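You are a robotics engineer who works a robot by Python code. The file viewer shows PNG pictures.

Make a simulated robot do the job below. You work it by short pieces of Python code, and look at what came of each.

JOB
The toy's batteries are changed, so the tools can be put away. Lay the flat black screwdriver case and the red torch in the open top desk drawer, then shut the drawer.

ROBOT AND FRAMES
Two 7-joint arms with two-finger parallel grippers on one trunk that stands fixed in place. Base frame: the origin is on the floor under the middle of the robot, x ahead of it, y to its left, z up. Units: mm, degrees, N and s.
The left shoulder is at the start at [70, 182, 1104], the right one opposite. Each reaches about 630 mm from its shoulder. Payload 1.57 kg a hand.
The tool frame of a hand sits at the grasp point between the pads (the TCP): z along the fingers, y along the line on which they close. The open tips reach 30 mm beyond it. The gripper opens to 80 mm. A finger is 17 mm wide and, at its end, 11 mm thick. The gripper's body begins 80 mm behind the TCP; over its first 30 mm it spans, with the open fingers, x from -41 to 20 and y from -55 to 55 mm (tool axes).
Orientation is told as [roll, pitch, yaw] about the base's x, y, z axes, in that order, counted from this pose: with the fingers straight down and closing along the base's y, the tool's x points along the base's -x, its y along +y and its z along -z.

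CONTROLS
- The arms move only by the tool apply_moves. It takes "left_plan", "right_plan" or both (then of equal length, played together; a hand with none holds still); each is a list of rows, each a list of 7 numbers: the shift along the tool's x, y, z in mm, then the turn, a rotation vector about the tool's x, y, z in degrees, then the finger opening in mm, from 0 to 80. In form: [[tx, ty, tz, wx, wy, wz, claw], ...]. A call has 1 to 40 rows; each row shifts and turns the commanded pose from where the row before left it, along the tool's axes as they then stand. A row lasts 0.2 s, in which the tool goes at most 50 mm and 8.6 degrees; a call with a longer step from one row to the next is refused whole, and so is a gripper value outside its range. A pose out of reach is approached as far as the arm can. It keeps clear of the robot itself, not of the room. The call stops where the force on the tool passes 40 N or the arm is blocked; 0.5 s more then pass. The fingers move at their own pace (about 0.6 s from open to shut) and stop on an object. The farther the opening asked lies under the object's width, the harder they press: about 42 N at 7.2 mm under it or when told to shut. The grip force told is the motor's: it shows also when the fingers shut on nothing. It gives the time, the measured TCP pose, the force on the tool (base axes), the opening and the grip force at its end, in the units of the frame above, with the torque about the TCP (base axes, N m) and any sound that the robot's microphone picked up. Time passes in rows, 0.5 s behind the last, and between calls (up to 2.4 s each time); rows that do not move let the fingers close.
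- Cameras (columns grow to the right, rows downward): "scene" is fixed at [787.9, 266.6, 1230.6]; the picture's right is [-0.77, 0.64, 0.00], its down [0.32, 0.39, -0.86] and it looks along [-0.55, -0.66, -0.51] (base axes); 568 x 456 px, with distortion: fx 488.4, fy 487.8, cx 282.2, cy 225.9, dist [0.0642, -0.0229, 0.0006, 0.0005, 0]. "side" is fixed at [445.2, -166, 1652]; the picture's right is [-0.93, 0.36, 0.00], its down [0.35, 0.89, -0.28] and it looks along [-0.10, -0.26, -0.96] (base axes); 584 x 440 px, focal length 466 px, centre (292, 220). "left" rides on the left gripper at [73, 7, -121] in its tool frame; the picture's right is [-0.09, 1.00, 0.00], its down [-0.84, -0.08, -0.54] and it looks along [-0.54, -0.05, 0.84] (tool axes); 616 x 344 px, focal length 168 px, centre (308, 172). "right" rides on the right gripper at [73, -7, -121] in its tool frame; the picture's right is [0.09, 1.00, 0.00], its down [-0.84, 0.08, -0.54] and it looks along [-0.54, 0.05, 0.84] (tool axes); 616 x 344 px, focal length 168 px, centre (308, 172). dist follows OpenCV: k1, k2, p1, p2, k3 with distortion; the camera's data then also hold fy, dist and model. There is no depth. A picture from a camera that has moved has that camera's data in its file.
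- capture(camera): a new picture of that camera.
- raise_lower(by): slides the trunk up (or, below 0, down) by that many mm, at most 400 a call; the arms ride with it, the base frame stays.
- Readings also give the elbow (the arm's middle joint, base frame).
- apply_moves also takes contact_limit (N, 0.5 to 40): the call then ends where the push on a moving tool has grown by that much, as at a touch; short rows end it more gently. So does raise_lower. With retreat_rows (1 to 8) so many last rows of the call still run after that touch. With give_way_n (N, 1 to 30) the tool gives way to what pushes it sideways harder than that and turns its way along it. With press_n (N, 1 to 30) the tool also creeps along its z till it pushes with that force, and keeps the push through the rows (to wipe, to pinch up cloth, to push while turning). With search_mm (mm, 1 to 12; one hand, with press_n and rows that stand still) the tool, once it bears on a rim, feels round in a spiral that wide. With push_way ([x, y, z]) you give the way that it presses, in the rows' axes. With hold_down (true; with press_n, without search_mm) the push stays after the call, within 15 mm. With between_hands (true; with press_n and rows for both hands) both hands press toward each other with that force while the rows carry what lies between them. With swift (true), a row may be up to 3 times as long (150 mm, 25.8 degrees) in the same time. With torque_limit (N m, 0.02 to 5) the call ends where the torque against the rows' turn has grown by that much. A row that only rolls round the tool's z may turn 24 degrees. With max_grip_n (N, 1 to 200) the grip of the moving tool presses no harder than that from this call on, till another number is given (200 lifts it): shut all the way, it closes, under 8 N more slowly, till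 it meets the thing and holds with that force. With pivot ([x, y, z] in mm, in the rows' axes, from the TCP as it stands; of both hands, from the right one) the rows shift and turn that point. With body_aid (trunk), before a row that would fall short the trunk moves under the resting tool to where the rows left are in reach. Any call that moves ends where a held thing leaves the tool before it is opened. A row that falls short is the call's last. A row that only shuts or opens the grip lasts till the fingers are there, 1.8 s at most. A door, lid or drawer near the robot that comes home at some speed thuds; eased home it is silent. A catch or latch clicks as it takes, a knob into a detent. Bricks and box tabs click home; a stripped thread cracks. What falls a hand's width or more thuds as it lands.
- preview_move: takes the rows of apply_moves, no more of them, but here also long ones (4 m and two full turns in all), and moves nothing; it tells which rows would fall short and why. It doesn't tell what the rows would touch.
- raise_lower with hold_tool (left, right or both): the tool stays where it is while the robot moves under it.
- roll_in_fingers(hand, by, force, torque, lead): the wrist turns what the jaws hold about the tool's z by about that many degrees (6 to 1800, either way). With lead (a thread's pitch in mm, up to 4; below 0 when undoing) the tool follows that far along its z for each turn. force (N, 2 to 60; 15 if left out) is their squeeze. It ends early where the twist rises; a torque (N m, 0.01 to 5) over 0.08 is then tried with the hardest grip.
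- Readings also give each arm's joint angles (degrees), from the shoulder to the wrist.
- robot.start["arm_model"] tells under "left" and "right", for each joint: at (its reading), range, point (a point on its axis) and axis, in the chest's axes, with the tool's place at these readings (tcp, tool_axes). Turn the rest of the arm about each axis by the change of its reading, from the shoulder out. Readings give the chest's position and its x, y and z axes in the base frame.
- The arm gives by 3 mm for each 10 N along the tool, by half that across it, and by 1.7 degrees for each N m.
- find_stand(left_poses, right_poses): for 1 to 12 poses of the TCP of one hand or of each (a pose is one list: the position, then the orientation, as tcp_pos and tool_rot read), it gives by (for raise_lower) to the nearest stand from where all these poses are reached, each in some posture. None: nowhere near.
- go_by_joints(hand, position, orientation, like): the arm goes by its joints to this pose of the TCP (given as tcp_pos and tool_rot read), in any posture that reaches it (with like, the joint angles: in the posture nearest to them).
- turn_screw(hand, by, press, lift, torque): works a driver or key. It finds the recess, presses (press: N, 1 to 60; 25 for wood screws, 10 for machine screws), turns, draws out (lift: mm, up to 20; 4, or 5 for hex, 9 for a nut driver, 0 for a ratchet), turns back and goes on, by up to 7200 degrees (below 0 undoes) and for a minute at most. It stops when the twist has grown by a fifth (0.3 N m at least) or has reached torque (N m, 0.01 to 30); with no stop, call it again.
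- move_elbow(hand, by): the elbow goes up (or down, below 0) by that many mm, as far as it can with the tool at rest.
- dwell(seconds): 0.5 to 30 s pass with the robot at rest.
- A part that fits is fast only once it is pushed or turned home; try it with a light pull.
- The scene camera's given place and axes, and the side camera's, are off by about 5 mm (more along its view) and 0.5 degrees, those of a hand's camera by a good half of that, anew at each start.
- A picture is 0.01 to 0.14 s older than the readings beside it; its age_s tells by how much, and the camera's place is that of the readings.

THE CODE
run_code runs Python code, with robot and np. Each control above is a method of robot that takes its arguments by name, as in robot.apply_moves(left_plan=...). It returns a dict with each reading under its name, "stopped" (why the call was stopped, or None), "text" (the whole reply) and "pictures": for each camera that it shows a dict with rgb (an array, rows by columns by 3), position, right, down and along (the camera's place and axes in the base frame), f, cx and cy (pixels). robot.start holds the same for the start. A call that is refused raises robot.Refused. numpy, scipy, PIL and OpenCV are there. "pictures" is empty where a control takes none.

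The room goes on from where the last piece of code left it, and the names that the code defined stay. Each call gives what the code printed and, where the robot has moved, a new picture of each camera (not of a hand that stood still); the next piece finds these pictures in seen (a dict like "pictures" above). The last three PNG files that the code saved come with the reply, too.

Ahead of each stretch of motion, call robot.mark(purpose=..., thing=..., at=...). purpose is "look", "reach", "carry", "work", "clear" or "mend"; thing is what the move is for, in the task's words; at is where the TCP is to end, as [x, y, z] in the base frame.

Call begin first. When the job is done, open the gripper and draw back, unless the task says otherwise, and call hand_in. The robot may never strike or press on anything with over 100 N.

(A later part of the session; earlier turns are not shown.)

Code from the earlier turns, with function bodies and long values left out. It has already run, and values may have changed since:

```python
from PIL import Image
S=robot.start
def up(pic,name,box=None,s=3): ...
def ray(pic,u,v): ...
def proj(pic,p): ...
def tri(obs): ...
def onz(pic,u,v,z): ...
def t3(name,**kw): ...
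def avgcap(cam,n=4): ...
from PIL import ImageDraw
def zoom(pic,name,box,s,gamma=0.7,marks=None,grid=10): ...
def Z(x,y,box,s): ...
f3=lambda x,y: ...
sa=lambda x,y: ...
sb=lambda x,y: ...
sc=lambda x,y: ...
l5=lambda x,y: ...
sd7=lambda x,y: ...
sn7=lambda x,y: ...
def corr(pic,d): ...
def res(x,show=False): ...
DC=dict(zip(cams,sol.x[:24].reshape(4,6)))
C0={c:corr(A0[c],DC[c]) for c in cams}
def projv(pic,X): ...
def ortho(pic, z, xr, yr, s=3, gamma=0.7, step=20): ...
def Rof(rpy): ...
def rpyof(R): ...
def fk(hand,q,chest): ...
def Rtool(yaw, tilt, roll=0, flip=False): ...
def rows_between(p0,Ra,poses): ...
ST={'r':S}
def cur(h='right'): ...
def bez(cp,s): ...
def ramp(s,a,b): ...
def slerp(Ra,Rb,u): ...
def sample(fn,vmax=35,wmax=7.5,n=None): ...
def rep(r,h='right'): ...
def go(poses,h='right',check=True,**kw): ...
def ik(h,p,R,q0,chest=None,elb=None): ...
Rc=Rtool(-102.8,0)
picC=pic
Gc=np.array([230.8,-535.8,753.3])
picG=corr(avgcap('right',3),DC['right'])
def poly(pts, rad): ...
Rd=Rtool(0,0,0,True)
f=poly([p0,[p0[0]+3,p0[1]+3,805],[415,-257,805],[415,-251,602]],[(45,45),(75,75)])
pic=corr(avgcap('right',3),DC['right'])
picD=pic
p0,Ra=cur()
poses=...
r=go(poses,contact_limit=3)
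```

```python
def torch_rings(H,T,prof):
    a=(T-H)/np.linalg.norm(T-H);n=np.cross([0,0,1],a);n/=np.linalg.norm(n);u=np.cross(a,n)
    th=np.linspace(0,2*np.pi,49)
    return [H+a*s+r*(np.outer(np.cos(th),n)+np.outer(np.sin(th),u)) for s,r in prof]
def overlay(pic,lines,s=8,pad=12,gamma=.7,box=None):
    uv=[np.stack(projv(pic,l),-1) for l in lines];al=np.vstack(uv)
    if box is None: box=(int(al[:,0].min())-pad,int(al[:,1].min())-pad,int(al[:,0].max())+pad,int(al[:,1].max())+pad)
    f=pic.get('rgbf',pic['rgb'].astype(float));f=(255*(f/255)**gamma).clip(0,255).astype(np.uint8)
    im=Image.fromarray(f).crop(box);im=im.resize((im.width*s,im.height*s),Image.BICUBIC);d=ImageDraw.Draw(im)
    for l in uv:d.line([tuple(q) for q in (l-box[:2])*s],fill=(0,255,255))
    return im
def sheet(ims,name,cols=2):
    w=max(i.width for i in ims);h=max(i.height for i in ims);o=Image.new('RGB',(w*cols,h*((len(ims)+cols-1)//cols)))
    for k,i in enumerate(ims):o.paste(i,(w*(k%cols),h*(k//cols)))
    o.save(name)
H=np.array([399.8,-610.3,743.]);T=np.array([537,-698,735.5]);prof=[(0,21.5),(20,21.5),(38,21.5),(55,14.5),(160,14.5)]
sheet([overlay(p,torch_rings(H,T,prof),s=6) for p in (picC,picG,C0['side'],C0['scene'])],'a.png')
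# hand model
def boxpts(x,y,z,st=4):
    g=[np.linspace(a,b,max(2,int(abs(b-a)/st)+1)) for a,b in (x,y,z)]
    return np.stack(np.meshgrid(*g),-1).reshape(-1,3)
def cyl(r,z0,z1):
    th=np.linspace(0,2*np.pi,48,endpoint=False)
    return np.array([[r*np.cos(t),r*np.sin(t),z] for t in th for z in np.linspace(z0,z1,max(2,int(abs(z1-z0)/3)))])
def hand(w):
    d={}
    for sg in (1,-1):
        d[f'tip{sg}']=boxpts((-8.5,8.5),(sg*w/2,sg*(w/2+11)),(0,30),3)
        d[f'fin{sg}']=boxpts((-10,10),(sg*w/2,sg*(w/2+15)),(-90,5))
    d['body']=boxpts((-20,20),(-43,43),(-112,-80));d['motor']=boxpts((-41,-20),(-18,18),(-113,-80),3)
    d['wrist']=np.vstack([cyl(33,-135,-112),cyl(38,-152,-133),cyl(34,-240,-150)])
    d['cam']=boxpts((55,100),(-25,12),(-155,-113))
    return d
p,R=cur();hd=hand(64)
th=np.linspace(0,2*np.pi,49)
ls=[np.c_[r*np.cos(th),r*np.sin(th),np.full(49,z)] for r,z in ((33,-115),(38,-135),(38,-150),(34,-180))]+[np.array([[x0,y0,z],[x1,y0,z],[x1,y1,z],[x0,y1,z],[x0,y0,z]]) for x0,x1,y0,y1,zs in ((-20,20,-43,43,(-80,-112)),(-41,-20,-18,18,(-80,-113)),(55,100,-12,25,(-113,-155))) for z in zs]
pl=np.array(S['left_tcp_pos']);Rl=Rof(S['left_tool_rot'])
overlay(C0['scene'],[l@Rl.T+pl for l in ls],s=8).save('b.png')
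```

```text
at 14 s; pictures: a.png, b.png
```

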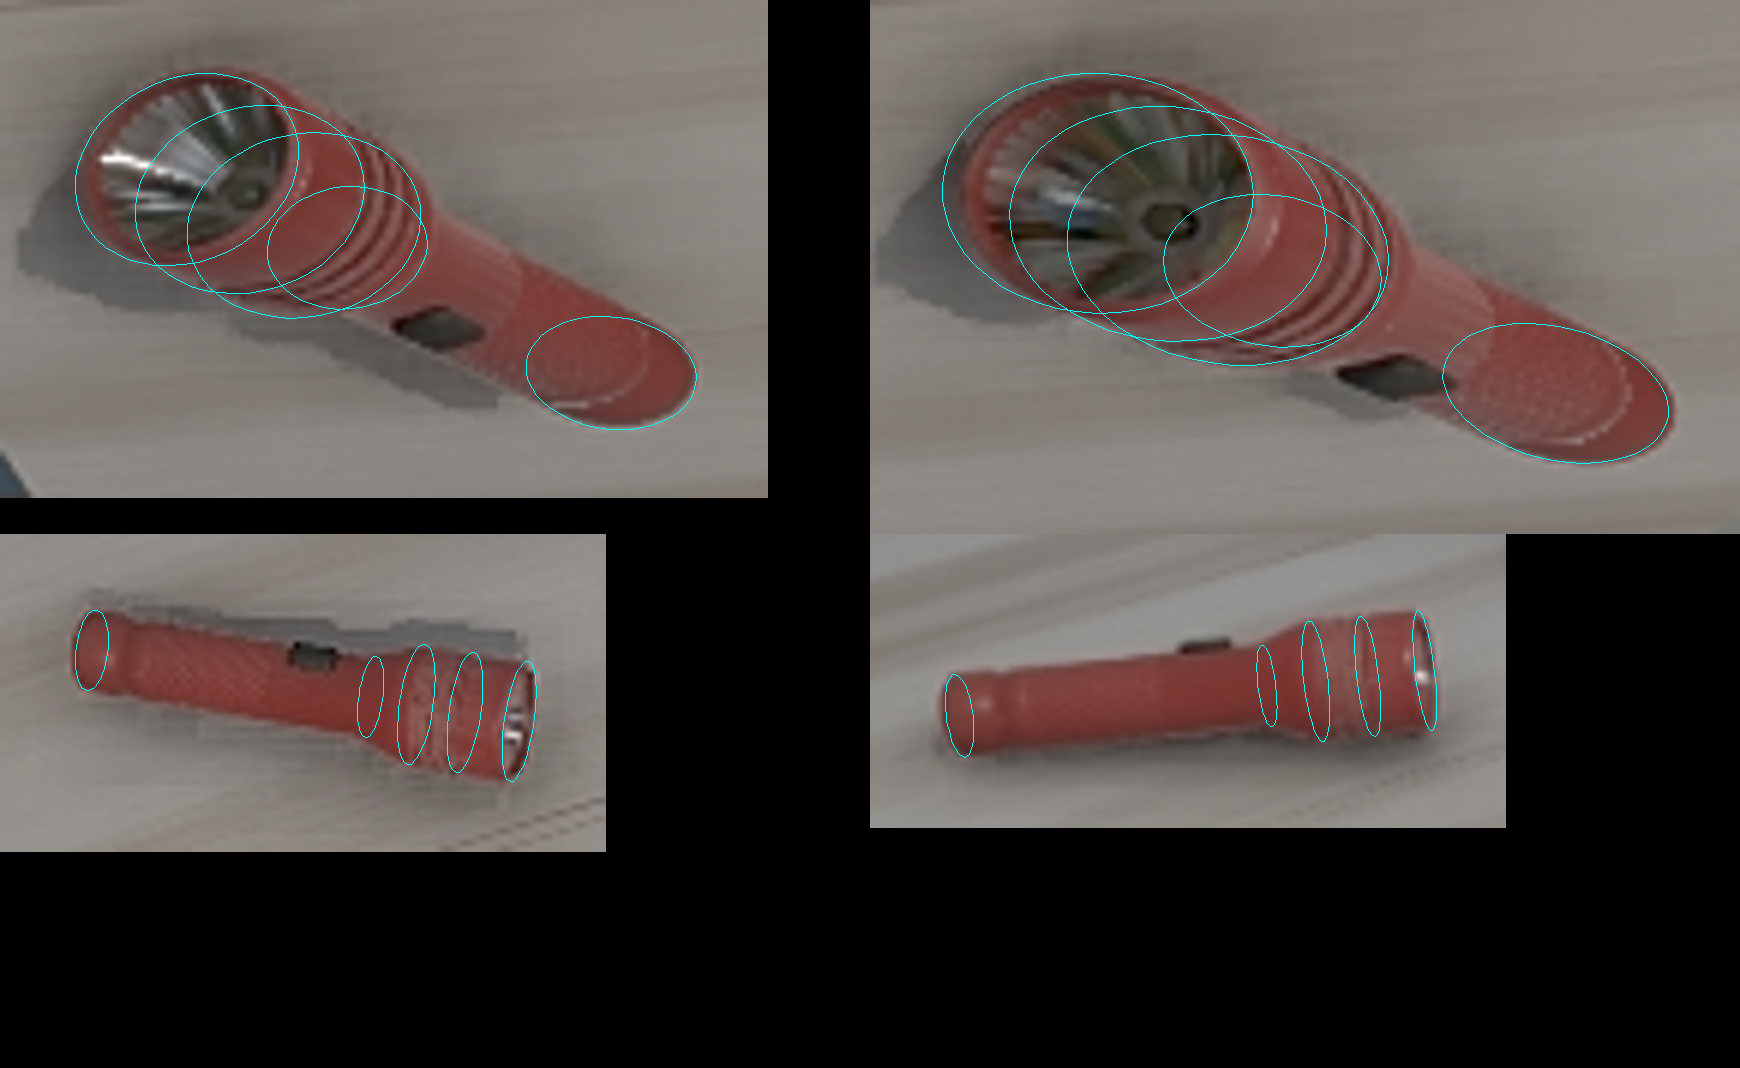

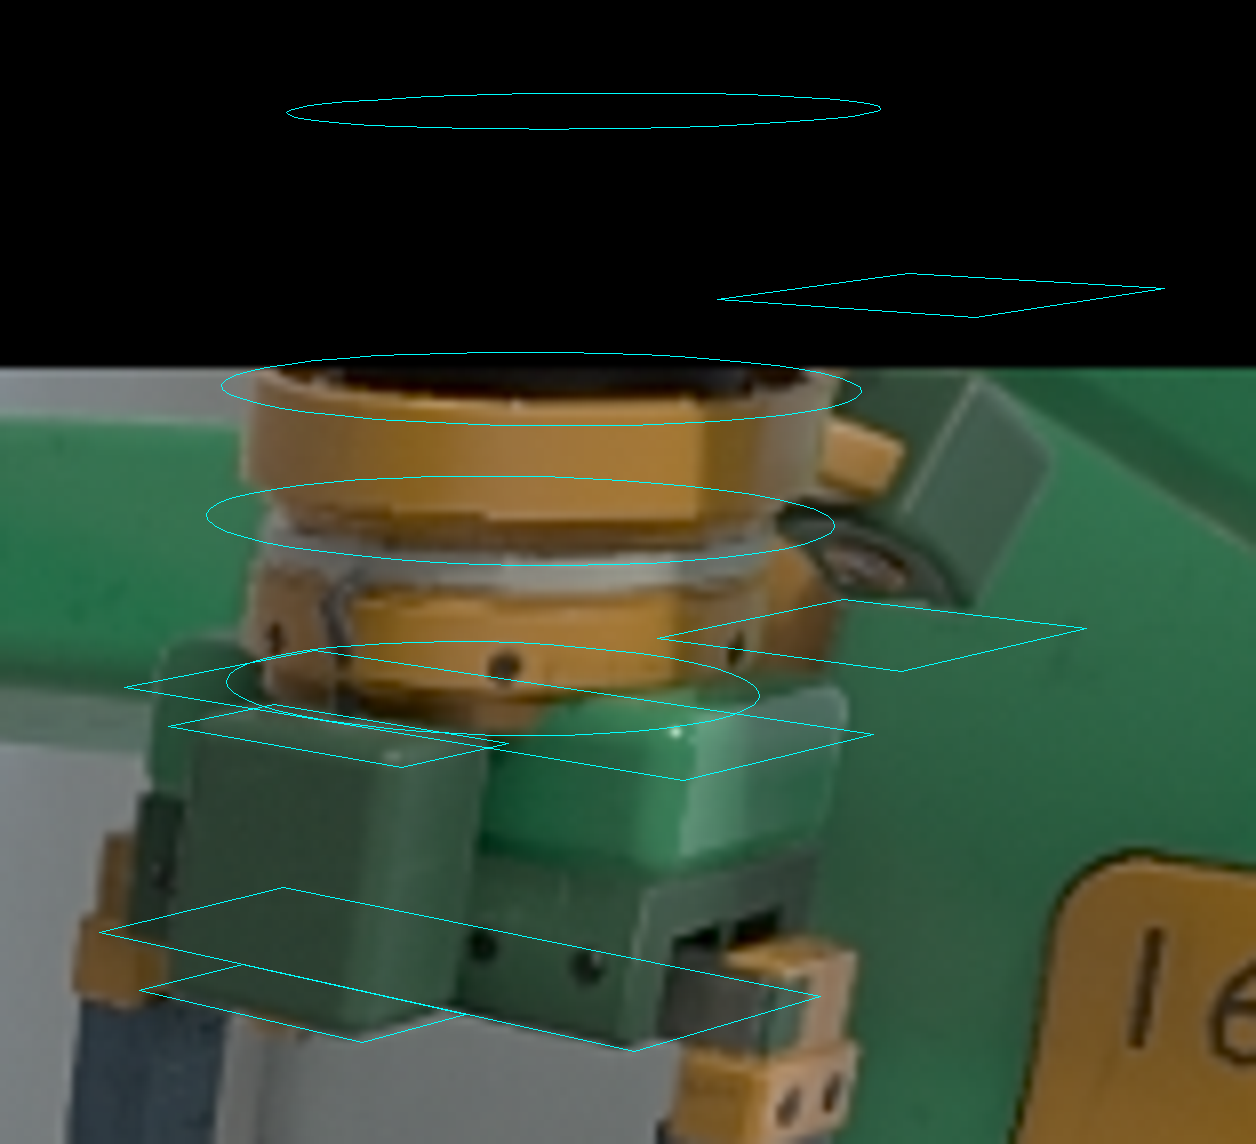

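```python
def hand(w):
    d={}
    for sg in (1,-1):
        d[f'tip{sg}']=boxpts((-8.5,8.5),(sg*w/2,sg*(w/2+11)),(0,30),3)
        d[f'fin{sg}']=boxpts((-10,10),(sg*w/2,sg*(w/2+15)),(-90,5))
    d['body']=boxpts((-20,20),(-42,42),(-115,-80));d['motor']=boxpts((-41,-20),(-16,16),(-114,-80),3)
    d['wrist']=np.vstack([cyl(32,-135,-112),cyl(36,-152,-135),cyl(33,-240,-150)])
    d['cam']=boxpts((55,100),(-22,8),(-155,-115))
    return d
OB={'desk':((-560,648),(-950,-350),(697,721)),'nearwall':((302,315),(-600,-180),(545,662)),'farwall':((587,599),(-600,-180),(545,662)),
    'frontwall':((302,599),(-194,-179),(545,662)),'panel':((273,626),(-179,-164),(537,691)),'floor':((302,599),(-600,-180),(540,556)),
    'case':((328,500),(-281.5,-216.5),(556,571)),'pencil':((391,570),(-385,-369),(556,563))}
def bd(X,b):
    lo,hi=np.array(b).T;q=np.maximum(lo-X,X-hi)
    return (np.linalg.norm(np.maximum(q,0),axis=1)+np.minimum(q.max(1),0)).min()
def clear(p,R,w,extra=None,OB=OB,th=25):
    hd=hand(w)
    if extra is not None:hd['torch']=extra
    out={}
    for o,b in OB.items():
        m=min((bd(X@R.T+p,b),k) for k,X in hd.items() if not(k=='torch' and o=='floor'))
        if m[0]<th:out[o]=(round(float(m[0]),1),m[1])
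    return out
H=np.array([401.,-610.5,742.5]);T=np.array([537,-698,735.5]);ax=(T-H)/np.linalg.norm(T-H);hT=np.degrees(np.arctan2(ax[1],ax[0]));print(hT)
TP=np.vstack(torch_rings(H,T,[(s,np.interp(s,[0,38,55,162],[21.5,21.5,14.5,14.5])) for s in np.linspace(0,162,28)]))
sh=np.array([71,-181.,962])
for sg in (14,17):
 for t in (37,39,41,43):
  for rl in (-5,-9):
    Rt=Rtool(hT-1,t,rl,True);G=H+ax*sg;Gt=G-18*Rt[:,2]
    print('pick',sg,t,rl,np.linalg.norm(Gt-210*Rt[:,2]-sh).round(1),clear(Gt,Rt,58))
  Rt=Rtool(hT,t,-7,True);Gt=G-18*Rt[:,2];loc=(TP-Gt)@Rt
  for h,rl in ((-5,-8),(-8,-6)):
    Rp=Rtool(h,t,rl,True);Gp=np.array([578-162+sg,-325,577])-18*Rp[:,2]
    print('   place',h,rl,clear(Gp,Rp,50,loc))
```

```text
-32.75651394696425
pick 14 37 -5 422.2 {'desk': (2.8, 'tip-1')}
pick 14 37 -9 417.8 {'desk': (0.1, 'tip-1')}
   place -5 -8 {'desk': (4.9, 'body'), 'nearwall': (2.8, 'motor'), 'farwall': (8.3, 'torch'), 'floor': (1.4, 'tip-1'), 'case': (5.2, 'fin-1'), 'pencil': (7.8, 'tip1')}
   place -8 -6 {'desk': (4.3, 'body'), 'nearwall': (2.9, 'motor'), 'farwall': (8.5, 'torch'), 'floor': (2.6, 'tip-1'), 'case': (6.3, 'fin-1'), 'pencil': (7.6, 'tip1')}
pick 14 39 -5 417.1 {'desk': (2.8, 'tip-1')}
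pick 14 39 -9 412.8 {'desk': (0.1, 'tip-1')}
   place -5 -8 {'desk': (5.6, 'body'), 'nearwall': (0.1, 'motor'), 'farwall': (8.3, 'torch'), 'floor': (1.5, 'tip-1'), 'case': (4.7, 'fin-1'), 'pencil': (7.8, 'tip1')}
   place -8 -6 {'desk': (5.1, 'body'), 'nearwall': (0.1, 'motor'), 'farwall': (8.5, 'torch'), 'floor': (2.6, 'tip-1'), 'case': (5.8, 'fin-1'), 'pencil': (7.6, 'tip1')}
pick 14 41 -5 412.2 {'desk': (2.8, 'tip-1')}
pick 14 41 -9 408.0 {'desk': (0.2, 'tip-1')}
   place -5 -8 {'desk': (5.9, 'body'), 'nearwall': (-2.6, 'motor'), 'farwall': (8.3, 'torch'), 'floor': (1.5, 'tip-1'), 'case': (4.3, 'fin-1'), 'pencil': (7.8, 'tip1')}
   place -8 -6 {'desk': (6.1, 'body'), 'nearwall': (-2.6, 'motor'), 'farwall': (8.5, 'torch'), 'floor': (2.7, 'tip-1'), 'case': (5.3, 'fin-1'), 'pencil': (7.5, 'tip1')}
pick 14 43 -5 407.7 {'desk': (2.9, 'tip-1')}
pick 14 43 -9 403.5 {'desk': (0.2, 'tip-1')}
   place -5 -8 {'desk': (7.1, 'body'), 'nearwall': (-5.1, 'motor'), 'farwall': (8.3, 'torch'), 'floor': (1.6, 'tip-1'), 'case': (3.8, 'fin-1'), 'pencil': (7.8, 'tip1')}
   place -8 -6 {'desk': (7.8, 'body'), 'nearwall': (-5.1, 'motor'), 'farwall': (8.5, 'torch'), 'floor': (2.7, 'tip-1'), 'case': (4.8, 'fin-1'), 'pencil': (7.5, 'tip1')}
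pick 17 37 -5 425.0 {'desk': (2.6, 'tip-1')}
pick 17 37 -9 420.6 {'desk': (-0.0, 'tip-1')}
   place -5 -8 {'desk': (4.9, 'body'), 'nearwall': (5.8, 'motor'), 'farwall': (8.3, 'torch'), 'floor': (1.4, 'tip-1'), 'case': (5.2, 'fin-1'), 'pencil': (7.8, 'tip1')}
   place -8 -6 {'desk': (4.3, 'body'), 'nearwall': (5.9, 'motor'), 'farwall': (8.4, 'torch'), 'floor': (2.6, 'tip-1'), 'case': (6.3, 'fin-1'), 'pencil': (7.6, 'tip1')}
pick 17 39 -5 419.8 {'desk': (2.7, 'tip-1')}
pick 17 39 -9 415.5 {'desk': (0.0, 'tip-1')}
   place -5 -8 {'desk': (5.6, 'body'), 'nearwall': (3.1, 'motor'), 'farwall': (8.3, 'torch'), 'floor': (1.5, 'tip-1'), 'case': (4.7, 'fin-1'), 'pencil': (7.8, 'tip1')}
   place -8 -6 {'desk': (5.1, 'body'), 'nearwall': (3.1, 'motor'), 'farwall': (8.4, 'torch'), 'floor': (2.6, 'tip-1'), 'case': (5.8, 'fin-1'), 'pencil': (7.6, 'tip1')}
pick 17 41 -5 415.0 {'desk': (2.7, 'tip-1')}
pick 17 41 -9 410.7 {'desk': (0.1, 'tip-1')}
   place -5 -8 {'desk': (5.9, 'body'), 'nearwall': (0.4, 'motor'), 'farwall': (8.3, 'torch'), 'floor': (1.5, 'tip-1'), 'case': (4.3, 'fin-1'), 'pencil': (7.8, 'tip1')}
   place -8 -6 {'desk': (6.1, 'body'), 'nearwall': (0.4, 'motor'), 'farwall': (8.4, 'torch'), 'floor': (2.7, 'tip-1'), 'case': (5.3, 'fin-1'), 'pencil': (7.5, 'tip1')}
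pick 17 43 -5 410.4 {'desk': (2.8, 'tip-1')}
pick 17 43 -9 406.3 {'desk': (0.1, 'tip-1')}
   place -5 -8 {'desk': (7.1, 'body'), 'nearwall': (-2.1, 'motor'), 'farwall': (8.3, 'torch'), 'floor': (1.6, 'tip-1'), 'case': (3.8, 'fin-1'), 'pencil': (7.8, 'tip1')}
   place -8 -6 {'desk': (7.8, 'body'), 'nearwall': (-2.1, 'motor'), 'farwall': (8.4, 'torch'), 'floor': (2.7, 'tip-1'), 'case': (4.8, 'fin-1'), 'pencil': (7.5, 'tip1')}
at 14 s; pictures: none, as the robot has not moved
```

```python
sg=17;off=19
def torch_in_hand(t):
    Rt=Rtool(hT,t,0,True);Gt=H+ax*sg-off*Rt[:,2];return (TP-Gt)@Rt
for t in (27,30,33):
  for h,rl,x,y in ((-6,-10,429,-325),(-8,-10,429,-325),(-8,-12,429,-326),(-9,-9,430,-324)):
    Rp=Rtool(h,t,rl,True);Gp=np.array([x,y,577])-off*Rp[:,2]
    print(t,h,rl,x,y,clear(Gp,Rp,49,torch_in_hand(t)))
Rt=Rtool(hT-1,42,-5,True);Gt=H+ax*sg-off*Rt[:,2];print(Gt,np.linalg.norm(Gt-210*Rt[:,2]-sh))
p0,Ra=cur()
preT=Gt-45*Rt[:,2]+[0,0,8]
f=poly([p0,[p0[0],-256,815],Gt-95*Rt[:,2]+[0,0,-5],preT],[(65,65),(90,35)])
poses=[(p0,Ra,71)]+sample(lambda s:(f(s),slerp(Ra,Rt,ramp(s,.28,.88)),71 if s<.4 else 62),vmax=40,wmax=8)
for p,R,w in poses:print(p,clear(p,R,w,th=30))
print(robot.preview_move(right_plan=rows_between(p0,Ra,poses+[(Gt,Rt,62)]))['text'])
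```

```text
27 -6 -10 429 -325 {'desk': (7.2, 'body'), 'nearwall': (23.1, 'motor'), 'farwall': (12.3, 'torch'), 'floor': (1.4, 'tip-1'), 'case': (7.2, 'fin-1'), 'pencil': (9.8, 'tip1')}
27 -8 -10 429 -325 {'desk': (8.5, 'body'), 'nearwall': (23.5, 'motor'), 'farwall': (12.5, 'torch'), 'floor': (1.4, 'tip-1'), 'case': (7.1, 'fin-1'), 'pencil': (9.7, 'torch')}
27 -8 -12 429 -326 {'desk': (11.4, 'body'), 'nearwall': (23.9, 'motor'), 'farwall': (12.5, 'torch'), 'floor': (0.3, 'tip-1'), 'case': (6.1, 'fin-1'), 'pencil': (8.6, 'torch')}
27 -9 -9 430 -324 {'desk': (8.2, 'body'), 'nearwall': (24.4, 'motor'), 'farwall': (11.6, 'torch'), 'floor': (2.0, 'tip-1'), 'case': (6.4, 'tip-1'), 'pencil': (8.5, 'torch')}
30 -6 -10 429 -325 {'desk': (8.1, 'body'), 'nearwall': (16.4, 'motor'), 'farwall': (12.3, 'torch'), 'floor': (1.3, 'tip-1'), 'case': (6.5, 'fin-1'), 'pencil': (9.7, 'tip1')}
30 -8 -10 429 -325 {'desk': (9.5, 'body'), 'nearwall': (16.8, 'motor'), 'farwall': (12.5, 'torch'), 'floor': (1.3, 'tip-1'), 'case': (6.4, 'fin-1'), 'pencil': (9.7, 'torch')}
30 -8 -12 429 -326 {'desk': (12.2, 'body'), 'nearwall': (17.2, 'motor'), 'farwall': (12.5, 'torch'), 'floor': (0.1, 'tip-1'), 'case': (5.4, 'fin-1'), 'pencil': (8.6, 'torch')}
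30 -9 -9 430 -324 {'desk': (9.4, 'body'), 'nearwall': (17.7, 'motor'), 'farwall': (11.6, 'torch'), 'floor': (1.8, 'tip-1'), 'case': (6.3, 'tip-1'), 'pencil': (8.5, 'torch')}
33 -6 -10 429 -325 {'desk': (8.7, 'body'), 'nearwall': (9.5, 'motor'), 'farwall': (12.3, 'torch'), 'floor': (1.2, 'tip-1'), 'case': (5.7, 'fin-1'), 'pencil': (9.5, 'tip1')}
33 -8 -10 429 -325 {'desk': (10.4, 'body'), 'nearwall': (9.9, 'motor'), 'farwall': (12.5, 'torch'), 'floor': (1.2, 'tip-1'), 'case': (5.6, 'fin-1'), 'pencil': (9.7, 'tip1')}
33 -8 -12 429 -326 {'desk': (13.2, 'body'), 'nearwall': (10.3, 'motor'), 'farwall': (12.5, 'torch'), 'floor': (0.1, 'tip-1'), 'case': (4.8, 'fin-1'), 'pencil': (8.6, 'torch')}
33 -9 -9 430 -324 {'desk': (10.4, 'body'), 'nearwall': (10.8, 'motor'), 'farwall': (11.6, 'torch'), 'floor': (1.8, 'tip-1'), 'case': (6.1, 'fin-1'), 'pencil': (8.5, 'torch')}
[ 405.4 -611.6  755.8] 411.9218248969986
[ 415.8 -248.8  588.5] {'frontwall': (4.2, 'fin-1'), 'panel': (19.1, 'fin-1'), 'floor': (2.4, 'tip-1'), 'case': (2.8, 'tip1')}
[ 415.8 -249.2  601.7] {'frontwall': (4.6, 'fin-1'), 'panel': (19.6, 'fin-1'), 'floor': (15.6, 'tip-1'), 'case': (2.8, 'tip-1')}
[ 415.8 -250.1  628.1] {'frontwall': (5.5, 'fin-1'), 'panel': (20.4, 'fin-1'), 'case': (27.0, 'tip-1')}
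[ 415.8 -251.3  667.6] {'frontwall': (6.8, 'fin-1'), 'panel': (21.8, 'fin-1')}
[ 415.8 -252.6  707.2] {'frontwall': (19.3, 'tip-1'), 'panel': (25.6, 'fin-1')}
[ 415.8 -253.8  746.7] {}
[ 414.5 -261.6  785.1] {}
[ 409.3 -289.9  810.9] {}
[ 402.1 -328.2  816.4] {}
[ 394.7 -367.1  817.2] {}
[ 387.3 -405.9  817.9] {}
[ 380.  -444.8  818.7] {}
[ 372.6 -483.7  819.4] {}
[ 366.8 -522.8  818.9] {}
[ 366.4 -561.9  813.9] {}
[ 374.1 -585.   804.6] {}
[ 382.  -592.4  797.1] {}
every row is in reach
at 14 s; pictures: scene, side
```

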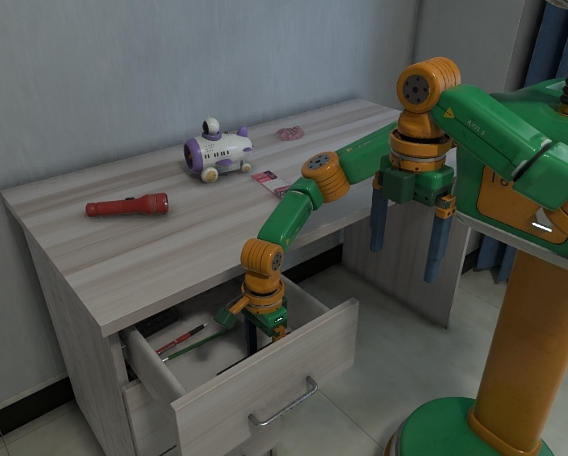

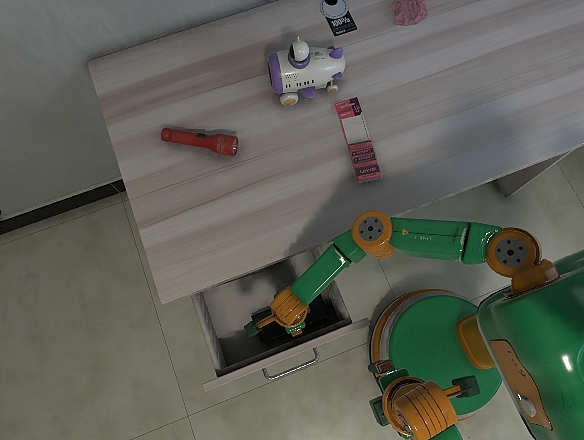

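```python
robot.mark(purpose='clear',thing='flat black screwdriver case',at=p0.tolist())
rep(robot.apply_moves(right_plan=[[0,0,0,0,0,0,71]]))
assert ST['r']['right_width']>68
p0,Ra=cur()
f=poly([p0,[p0[0],-258,815],Gt-95*Rt[:,2]+[0,0,-5],preT],[(65,65),(90,35)])
poses=sample(lambda s:(f(s),slerp(Ra,Rt,ramp(s,.28,.88)),71 if s<.4 else 62),vmax=40,wmax=8)
robot.mark(purpose='reach',thing='red torch',at=Gt.tolist())
r=go(poses)
picT=corr(avgcap('right',3),DC['right'])
sd=corr(avgcap('side',2),DC['side']);sn=corr(avgcap('scene',2),DC['scene'])
def tips(p,R,w): return [np.array([[-8.5,s*w/2,0],[-8.5,s*w/2,30],[8.5,s*w/2,30],[8.5,s*w/2,0]])@R.T+p for s in (1,-1)]
L=torch_rings(H,T,prof)+tips(*cur(),r['right_width'])
overlay(picT,L,s=8).save('a.png');sheet([overlay(q,L,s=7) for q in (sd,sn)],'b.png')
ortho(sd,571,(280,620),(-400,-150),gamma=.5).save('c.png')
```

```text
stopped: None | clock 14.8
  tcp_pos [416.1, -248.1, 588.8]
  tool_rot [0.1, 0.2, -179.9]
  ft_force [0.1, 0.5, 0.3]
  wrist_torque [-0.03, 0.01, 0.0]
  width 70.7
  grip_force 0.1
  joint angles [56.2, 37.9, -72.6, 61.2, -111.4, 73.5, 22.2]
  elbow [228.6, -299.6, 863.1]
  chest [2.7, -1.2, 962.0] [('left_mean force', [-0.25, -0.09, -0.05]), ('right_mean force', [0.33, -0.09, -0.81]), ("right joints allow a turn about the tool's z of", [160.0, -190.0])]
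preview: every row is in reach
stopped: None | clock 18.4
  tcp_pos [379.4, -593.9, 797.2]
  tool_rot [6.6, 42.0, 150.7]
  ft_force [0.3, 0.1, 1.5]
  wrist_torque [0.02, 0.02, 0.05]
  width 61.5
  grip_force 0.0
  joint angles [63.4, 90.1, -65.6, 66.3, -103.2, 47.3, 13.8]
  elbow [92.2, -400.6, 959.5]
  chest [2.4, -2.4, 962.6] [("right joints allow a turn about the tool's z of", [160.0, -180.0])]
at 18 s; pictures: scene, right, side, a.png, b.png, c.png
```

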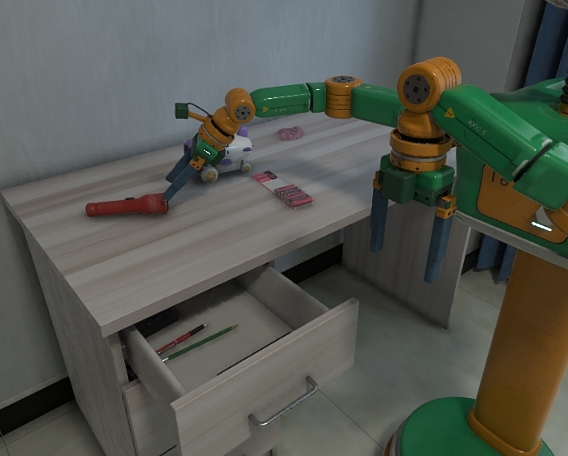

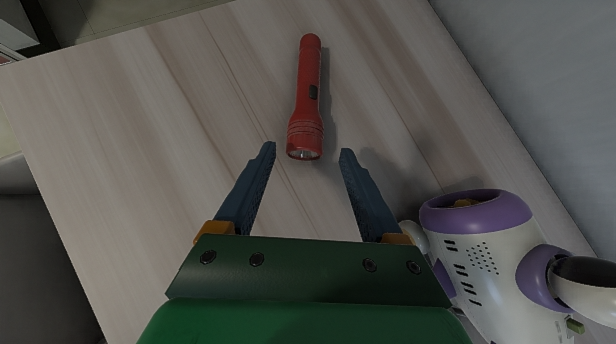

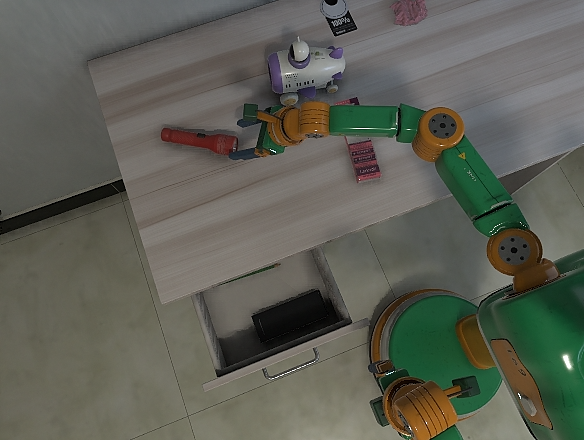

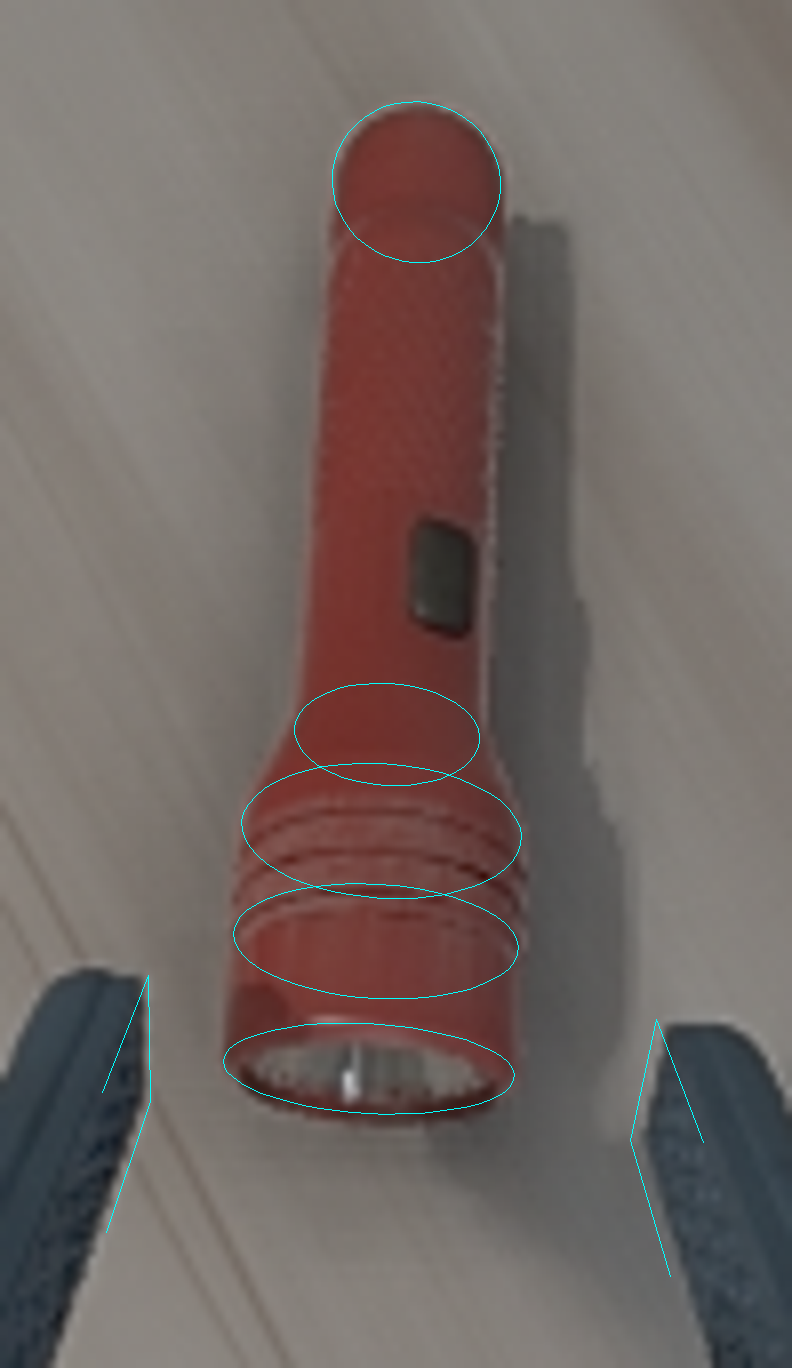

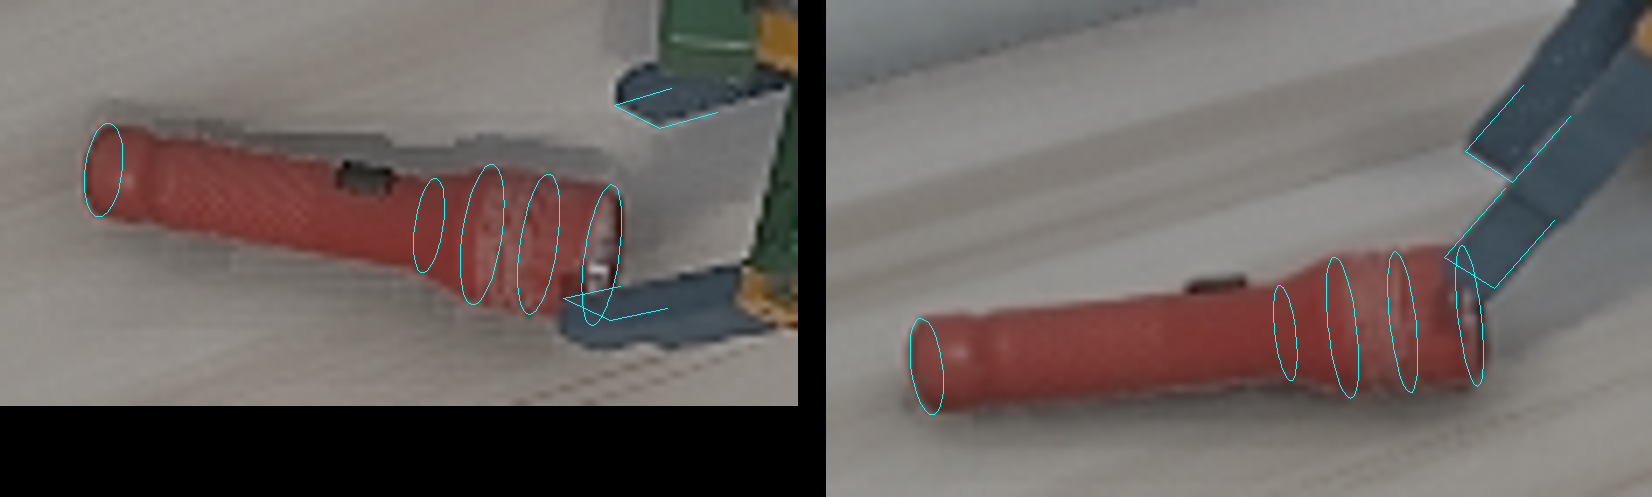

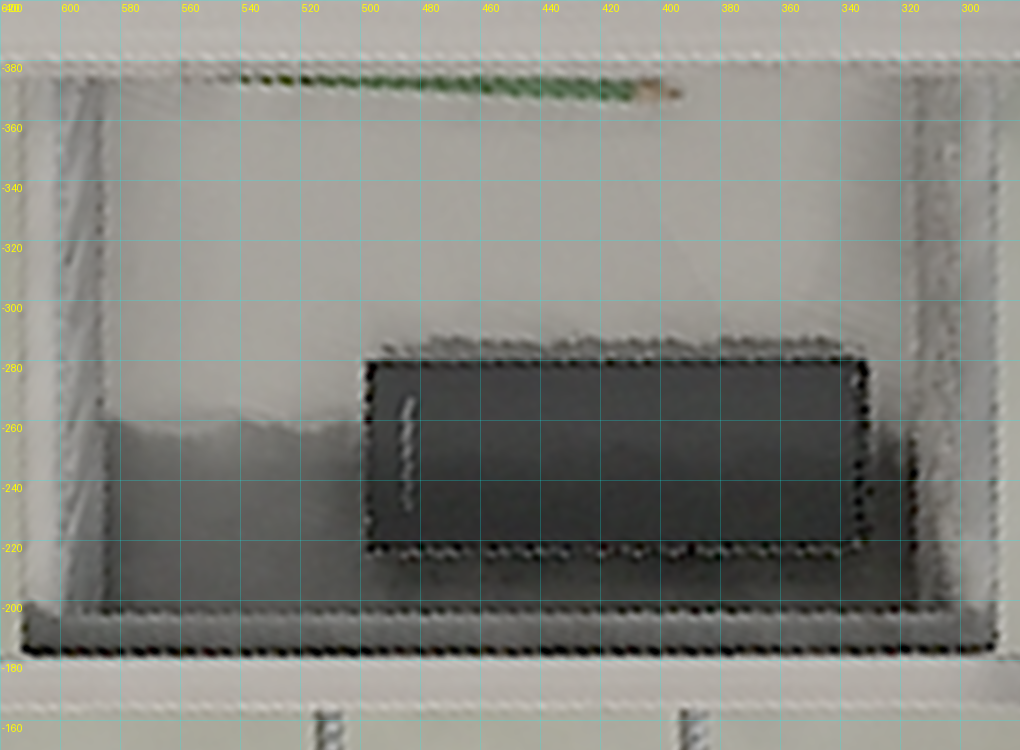

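```python
c=robot.capture(camera='right');print(c['text'][:300], c['pictures']['right']['position'], ST['r']['pictures']['right']['position'] if 'right' in ST['r']['pictures'] else None)
CMD={'right':(preT.copy(),Rt.copy())}
def go2(poses,h='right',check=True,**kw):
    rows=rows_between(*CMD[h],poses)
    if check:
        pv=robot.preview_move(**{h+'_plan':rows});print('preview:',pv['text'])
        if 'would fall short' in pv['text']: raise RuntimeError('short')
    r=robot.apply_moves(**{h+'_plan':rows},**kw);rep(r,h)
    CMD[h]=(np.array(poses[-1][0]),poses[-1][1]) if r['stopped'] is None else cur(h)
    print('  planned',poses[-1][0]);return r
p0,Ra=CMD['right']
robot.mark(purpose='reach',thing='red torch',at=Gt.tolist())
r=go2(sample(lambda s:(bez([p0,Gt-20*Rt[:,2],Gt],s),Rt,56),vmax=17))
overlay(corr(avgcap('right',2),DC['right']),torch_rings(H,T,prof)+tips(*cur(),r['right_width']),s=6).save('a.png')
print(Rt.T@(cur()[0]-Gt))
```

```text
taken [ 367.6 -564.   935. ] None
preview: every row is in reach
stopped: None | clock 20.0
  tcp_pos [404.1, -614.2, 756.4]
  tool_rot [6.4, 41.9, 150.6]
  ft_force [0.8, -0.2, -0.5]
  wrist_torque [0.0, 0.02, 0.0]
  width 55.6
  grip_force 0.0
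  joint angles [63.0, 74.5, -64.5, 39.7, -96.8, 41.8, -2.9]
  elbow [145.7, -387.7, 935.6]
  chest [2.6, -2.4, 962.6] [("right joints allow a turn about the tool's z of", [170.0, -170.0])]
  planned [ 405.4 -611.6  755.8]
[0.5 2.9 0. ]
at 20 s; pictures: scene, right, side, a.png
```

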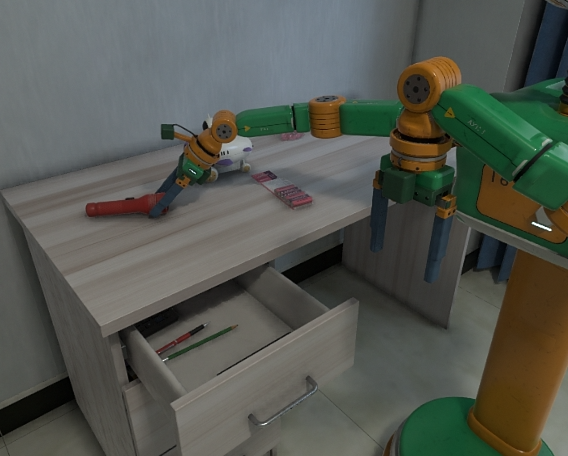

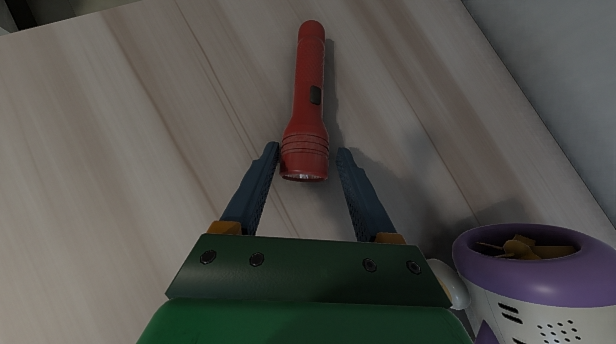

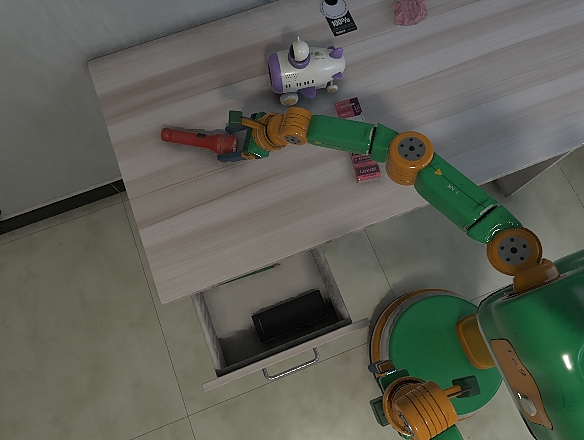

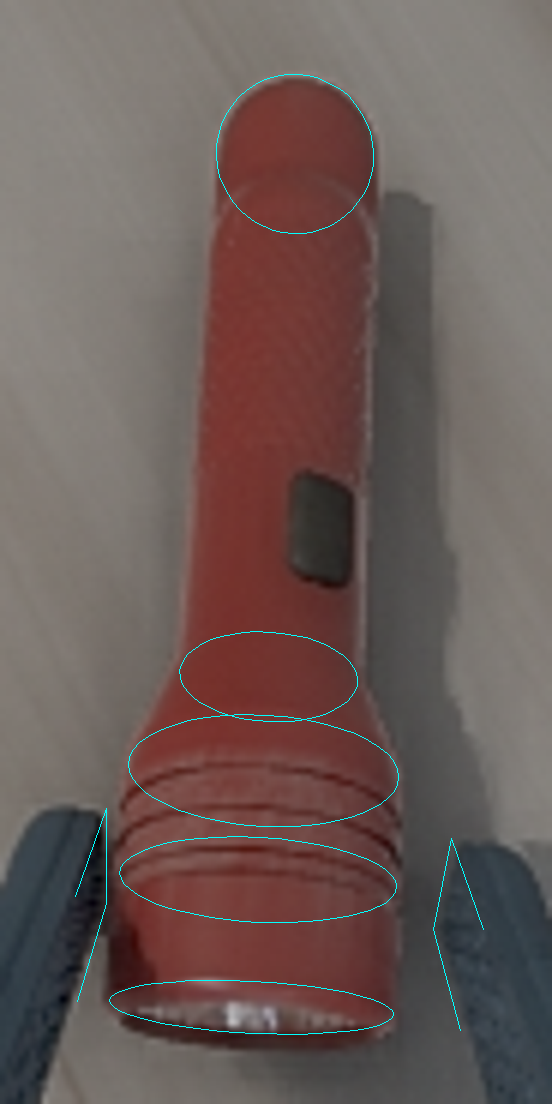

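```python
robot.mark(purpose='reach',thing='red torch',at=Gt.tolist())
rep(robot.apply_moves(right_plan=[[0,-2.6,0.5,0,0,0,51],[0,0,0,0,0,0,0]],max_grip_n=45))
picH=corr(avgcap('right',2),DC['right']);poseH=cur()
overlay(picH,torch_rings(H,T,prof)+tips(*cur(),ST['r']['right_width']),s=6).save('a.png')
assert 38<ST['r']['right_width']<48
CMD['right']=cur();p0,Ra=cur()
up1=p0+[-12,30,50]
robot.mark(purpose='carry',thing='red torch',at=[420,-321,593])
r=go2(sample(lambda s:(bez([p0,p0+[-3,4,32],up1],s),Ra,0),vmax=20))
picI=corr(avgcap('right',2),DC['right'])
def moved(X,a,b): return ((X-a[0])@a[1])@b[1].T+b[0]
L=[moved(l,poseH,cur()) for l in torch_rings(H,T,prof)]+tips(*cur(),r['right_width'])
sd=corr(avgcap('side',2),DC['side']);sn=corr(avgcap('scene',2),DC['scene'])
overlay(picI,L,s=6).save('b.png');sheet([overlay(q,L,s=7,pad=20) for q in (sd,sn)],'c.png')
```

```text
stopped: None | clock 21.9
  tcp_pos [405.2, -611.9, 756.0]
  tool_rot [6.4, 41.8, 150.6]
  ft_force [0.6, 0.5, 1.1]
  wrist_torque [-0.03, 0.02, -0.01]
  width 43.4
  grip_force 41.8
  joint angles [62.6, 75.4, -64.9, 42.0, -97.8, 41.8, -0.7]
  elbow [138.9, -387.8, 936.9]
  chest [2.7, -2.5, 962.6] [("right joints allow a turn about the tool's z of", [170.0, -170.0])]
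preview: every row is in reach
stopped: None | clock 24.0
  tcp_pos [393.6, -581.2, 804.7]
  tool_rot [6.5, 41.7, 150.7]
  ft_force [0.2, 0.0, -2.0]
  wrist_torque [0.08, 0.13, 0.02]
  width 43.4
  grip_force 42.1
  joint angles [65.9, 87.9, -64.3, 68.2, -107.8, 51.7, 17.4]
  elbow [102.0, -399.1, 958.4]
  chest [2.7, -2.8, 962.6] [("right joints allow a turn about the tool's z of", [150.0, -190.0])]
  planned [ 393.2 -581.9  806. ]
at 24 s; pictures: scene, right, side, a.png, b.png, c.png
```

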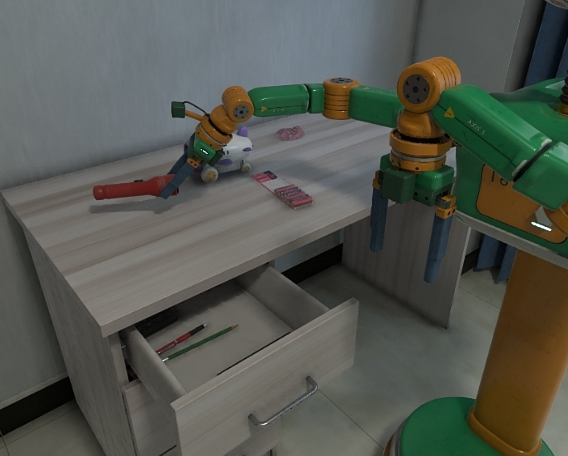

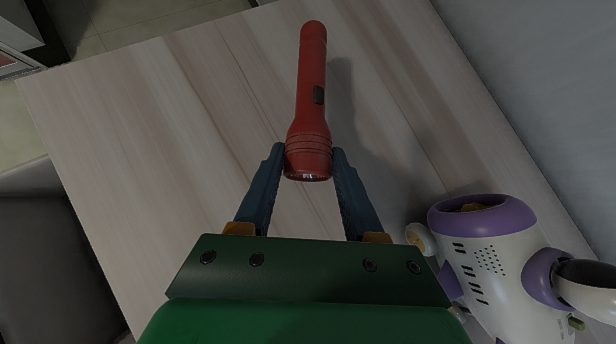

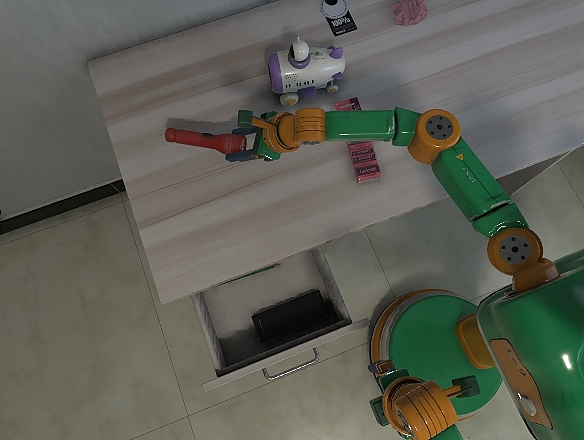

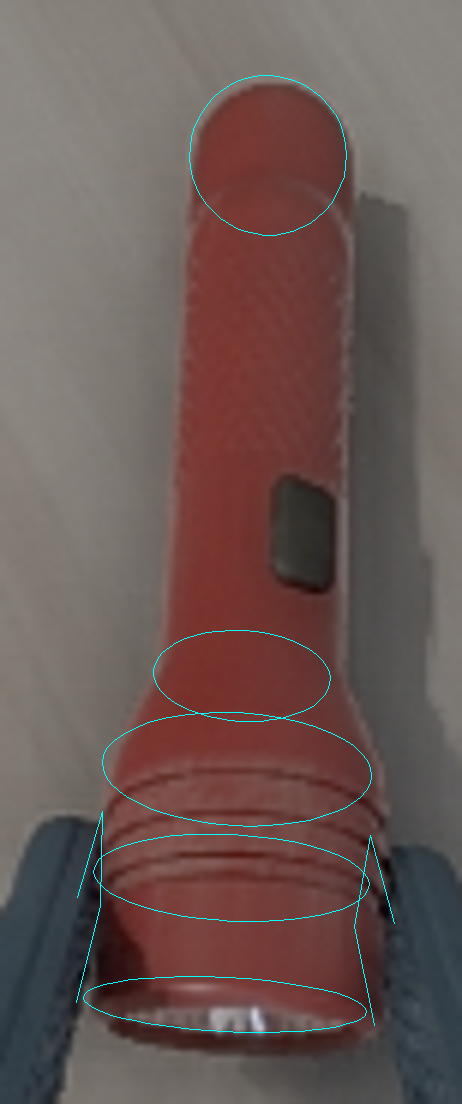

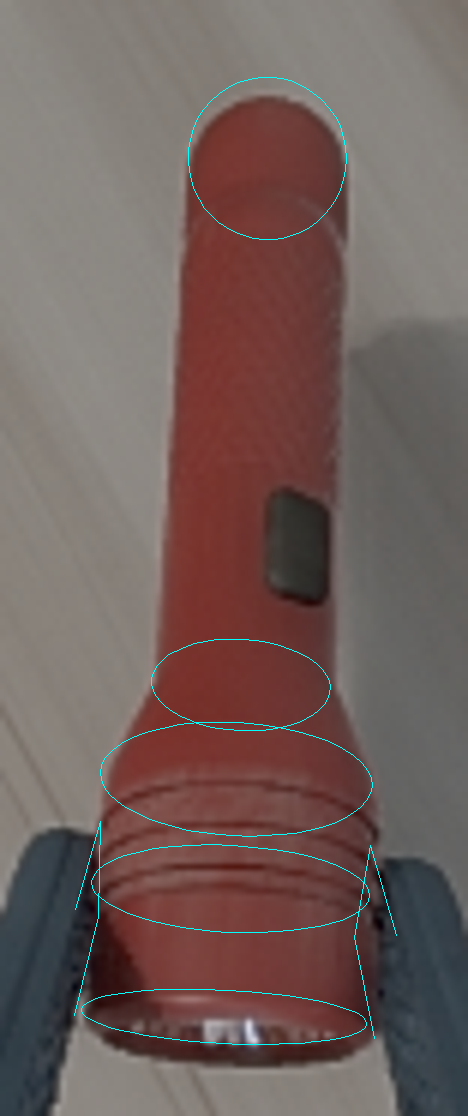

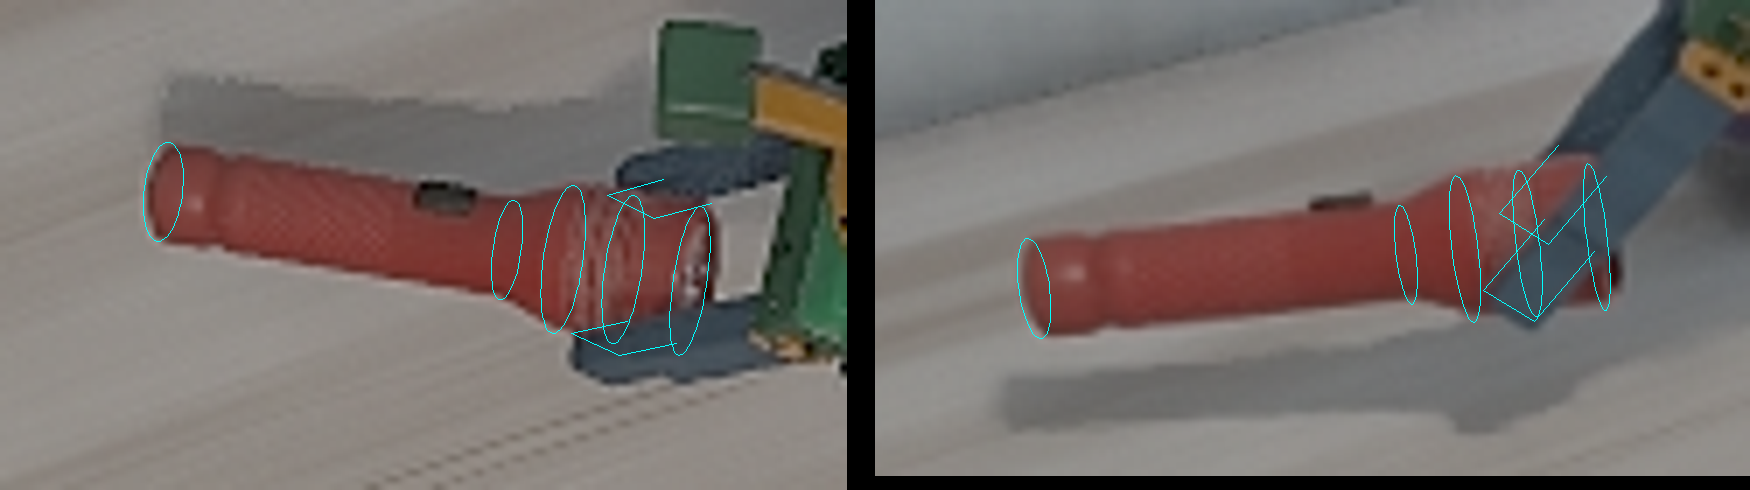

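```python
H2=H-2.5*ax;T2=T-2.5*ax
prof=[(0,22.5),(20,22.5),(38,22),(55,14.5),(160,14.5)]
TP=np.vstack(torch_rings(H2,T2,[(s,np.interp(s,[0,38,55,163],[22.5,22.5,14.5,14.5])) for s in np.linspace(0,163,28)]))
loc=(TP-poseH[0])@poseH[1]
def place_pose(t,x,y,z,h=-7.5,rl=-10):
    R=Rtool(h,t,rl,True);return np.array([x,y,z])-off*R[:,2],R
pA,RA=place_pose(37,431,-317,622)
p0,Ra=CMD['right']
f=poly([p0,[412,-262,812],[pA[0],-290,700],pA],[(85,60),(40,35)])
poses=sample(lambda s:(f(s),slerp(Ra,RA,ramp(s,.02,.6)),0),vmax=32,wmax=6)
for p,R,w in poses:print(p,clear(p,R,45,loc,th=30))
fin=[place_pose(36.5,431,-322,600)+(0,),place_pose(36,431,-323.5,591)+(0,),place_pose(32,431,-325.5,578)+(0,)]
for p,R,w in fin:print(p,clear(p,R,45,loc,th=30),(loc@R.T+p)[:,2].min())
print(robot.preview_move(right_plan=rows_between(p0,Ra,poses+fin))['text'])
```

```text
[ 393.8 -571.5  806.2] {}
[ 395.  -550.7  806.6] {}
[ 396.9 -519.6  807.2] {}
[ 398.7 -488.4  807.8] {}
[ 400.5 -457.3  808.3] {}
[ 402.4 -426.1  808.9] {}
[ 404.2 -394.9  809.5] {}
[ 406.  -363.8  810.1] {}
[ 407.9 -332.6  810.2] {}
[ 410.2 -302.   805.1] {}
[ 413.2 -278.1  786.5] {}
[ 416.  -276.1  756. ] {}
[ 418.1 -283.6  725.8] {'desk': (27.2, 'tip1'), 'farwall': (24.3, 'torch')}
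[ 419.5 -292.3  695.9] {'desk': (20.0, 'fin1'), 'farwall': (13.5, 'torch')}
[ 420.  -302.2  666.3] {'desk': (15.7, 'fin1'), 'farwall': (12.3, 'torch')}
[ 420.  -309.3  646.7] {'desk': (13.9, 'fin1'), 'farwall': (12.3, 'torch')}
[ 420.  -312.9  636.9] {'desk': (13.1, 'fin1'), 'nearwall': (28.7, 'motor'), 'farwall': (12.3, 'torch')}
[ 420.1 -317.9  615. ] {'desk': (8.3, 'body'), 'nearwall': (16.7, 'motor'), 'farwall': (12.4, 'torch'), 'floor': (24.5, 'tip-1'), 'case': (13.9, 'tip-1'), 'pencil': (18.6, 'torch')} 565.6272709318675
[ 420.3 -319.4  606.1] {'desk': (8.8, 'body'), 'nearwall': (12.6, 'motor'), 'farwall': (12.5, 'torch'), 'floor': (15.5, 'tip-1'), 'case': (11.4, 'tip-1'), 'pencil': (13.0, 'torch')} 555.4244435773343
[ 421.4 -321.4  593.9] {'desk': (9.1, 'body'), 'nearwall': (14.4, 'motor'), 'farwall': (13.6, 'torch'), 'floor': (2.6, 'tip-1'), 'case': (8.1, 'fin-1'), 'pencil': (10.2, 'torch')} 532.9040690774827
every row is in reach
at 24 s; pictures: scene, side
```

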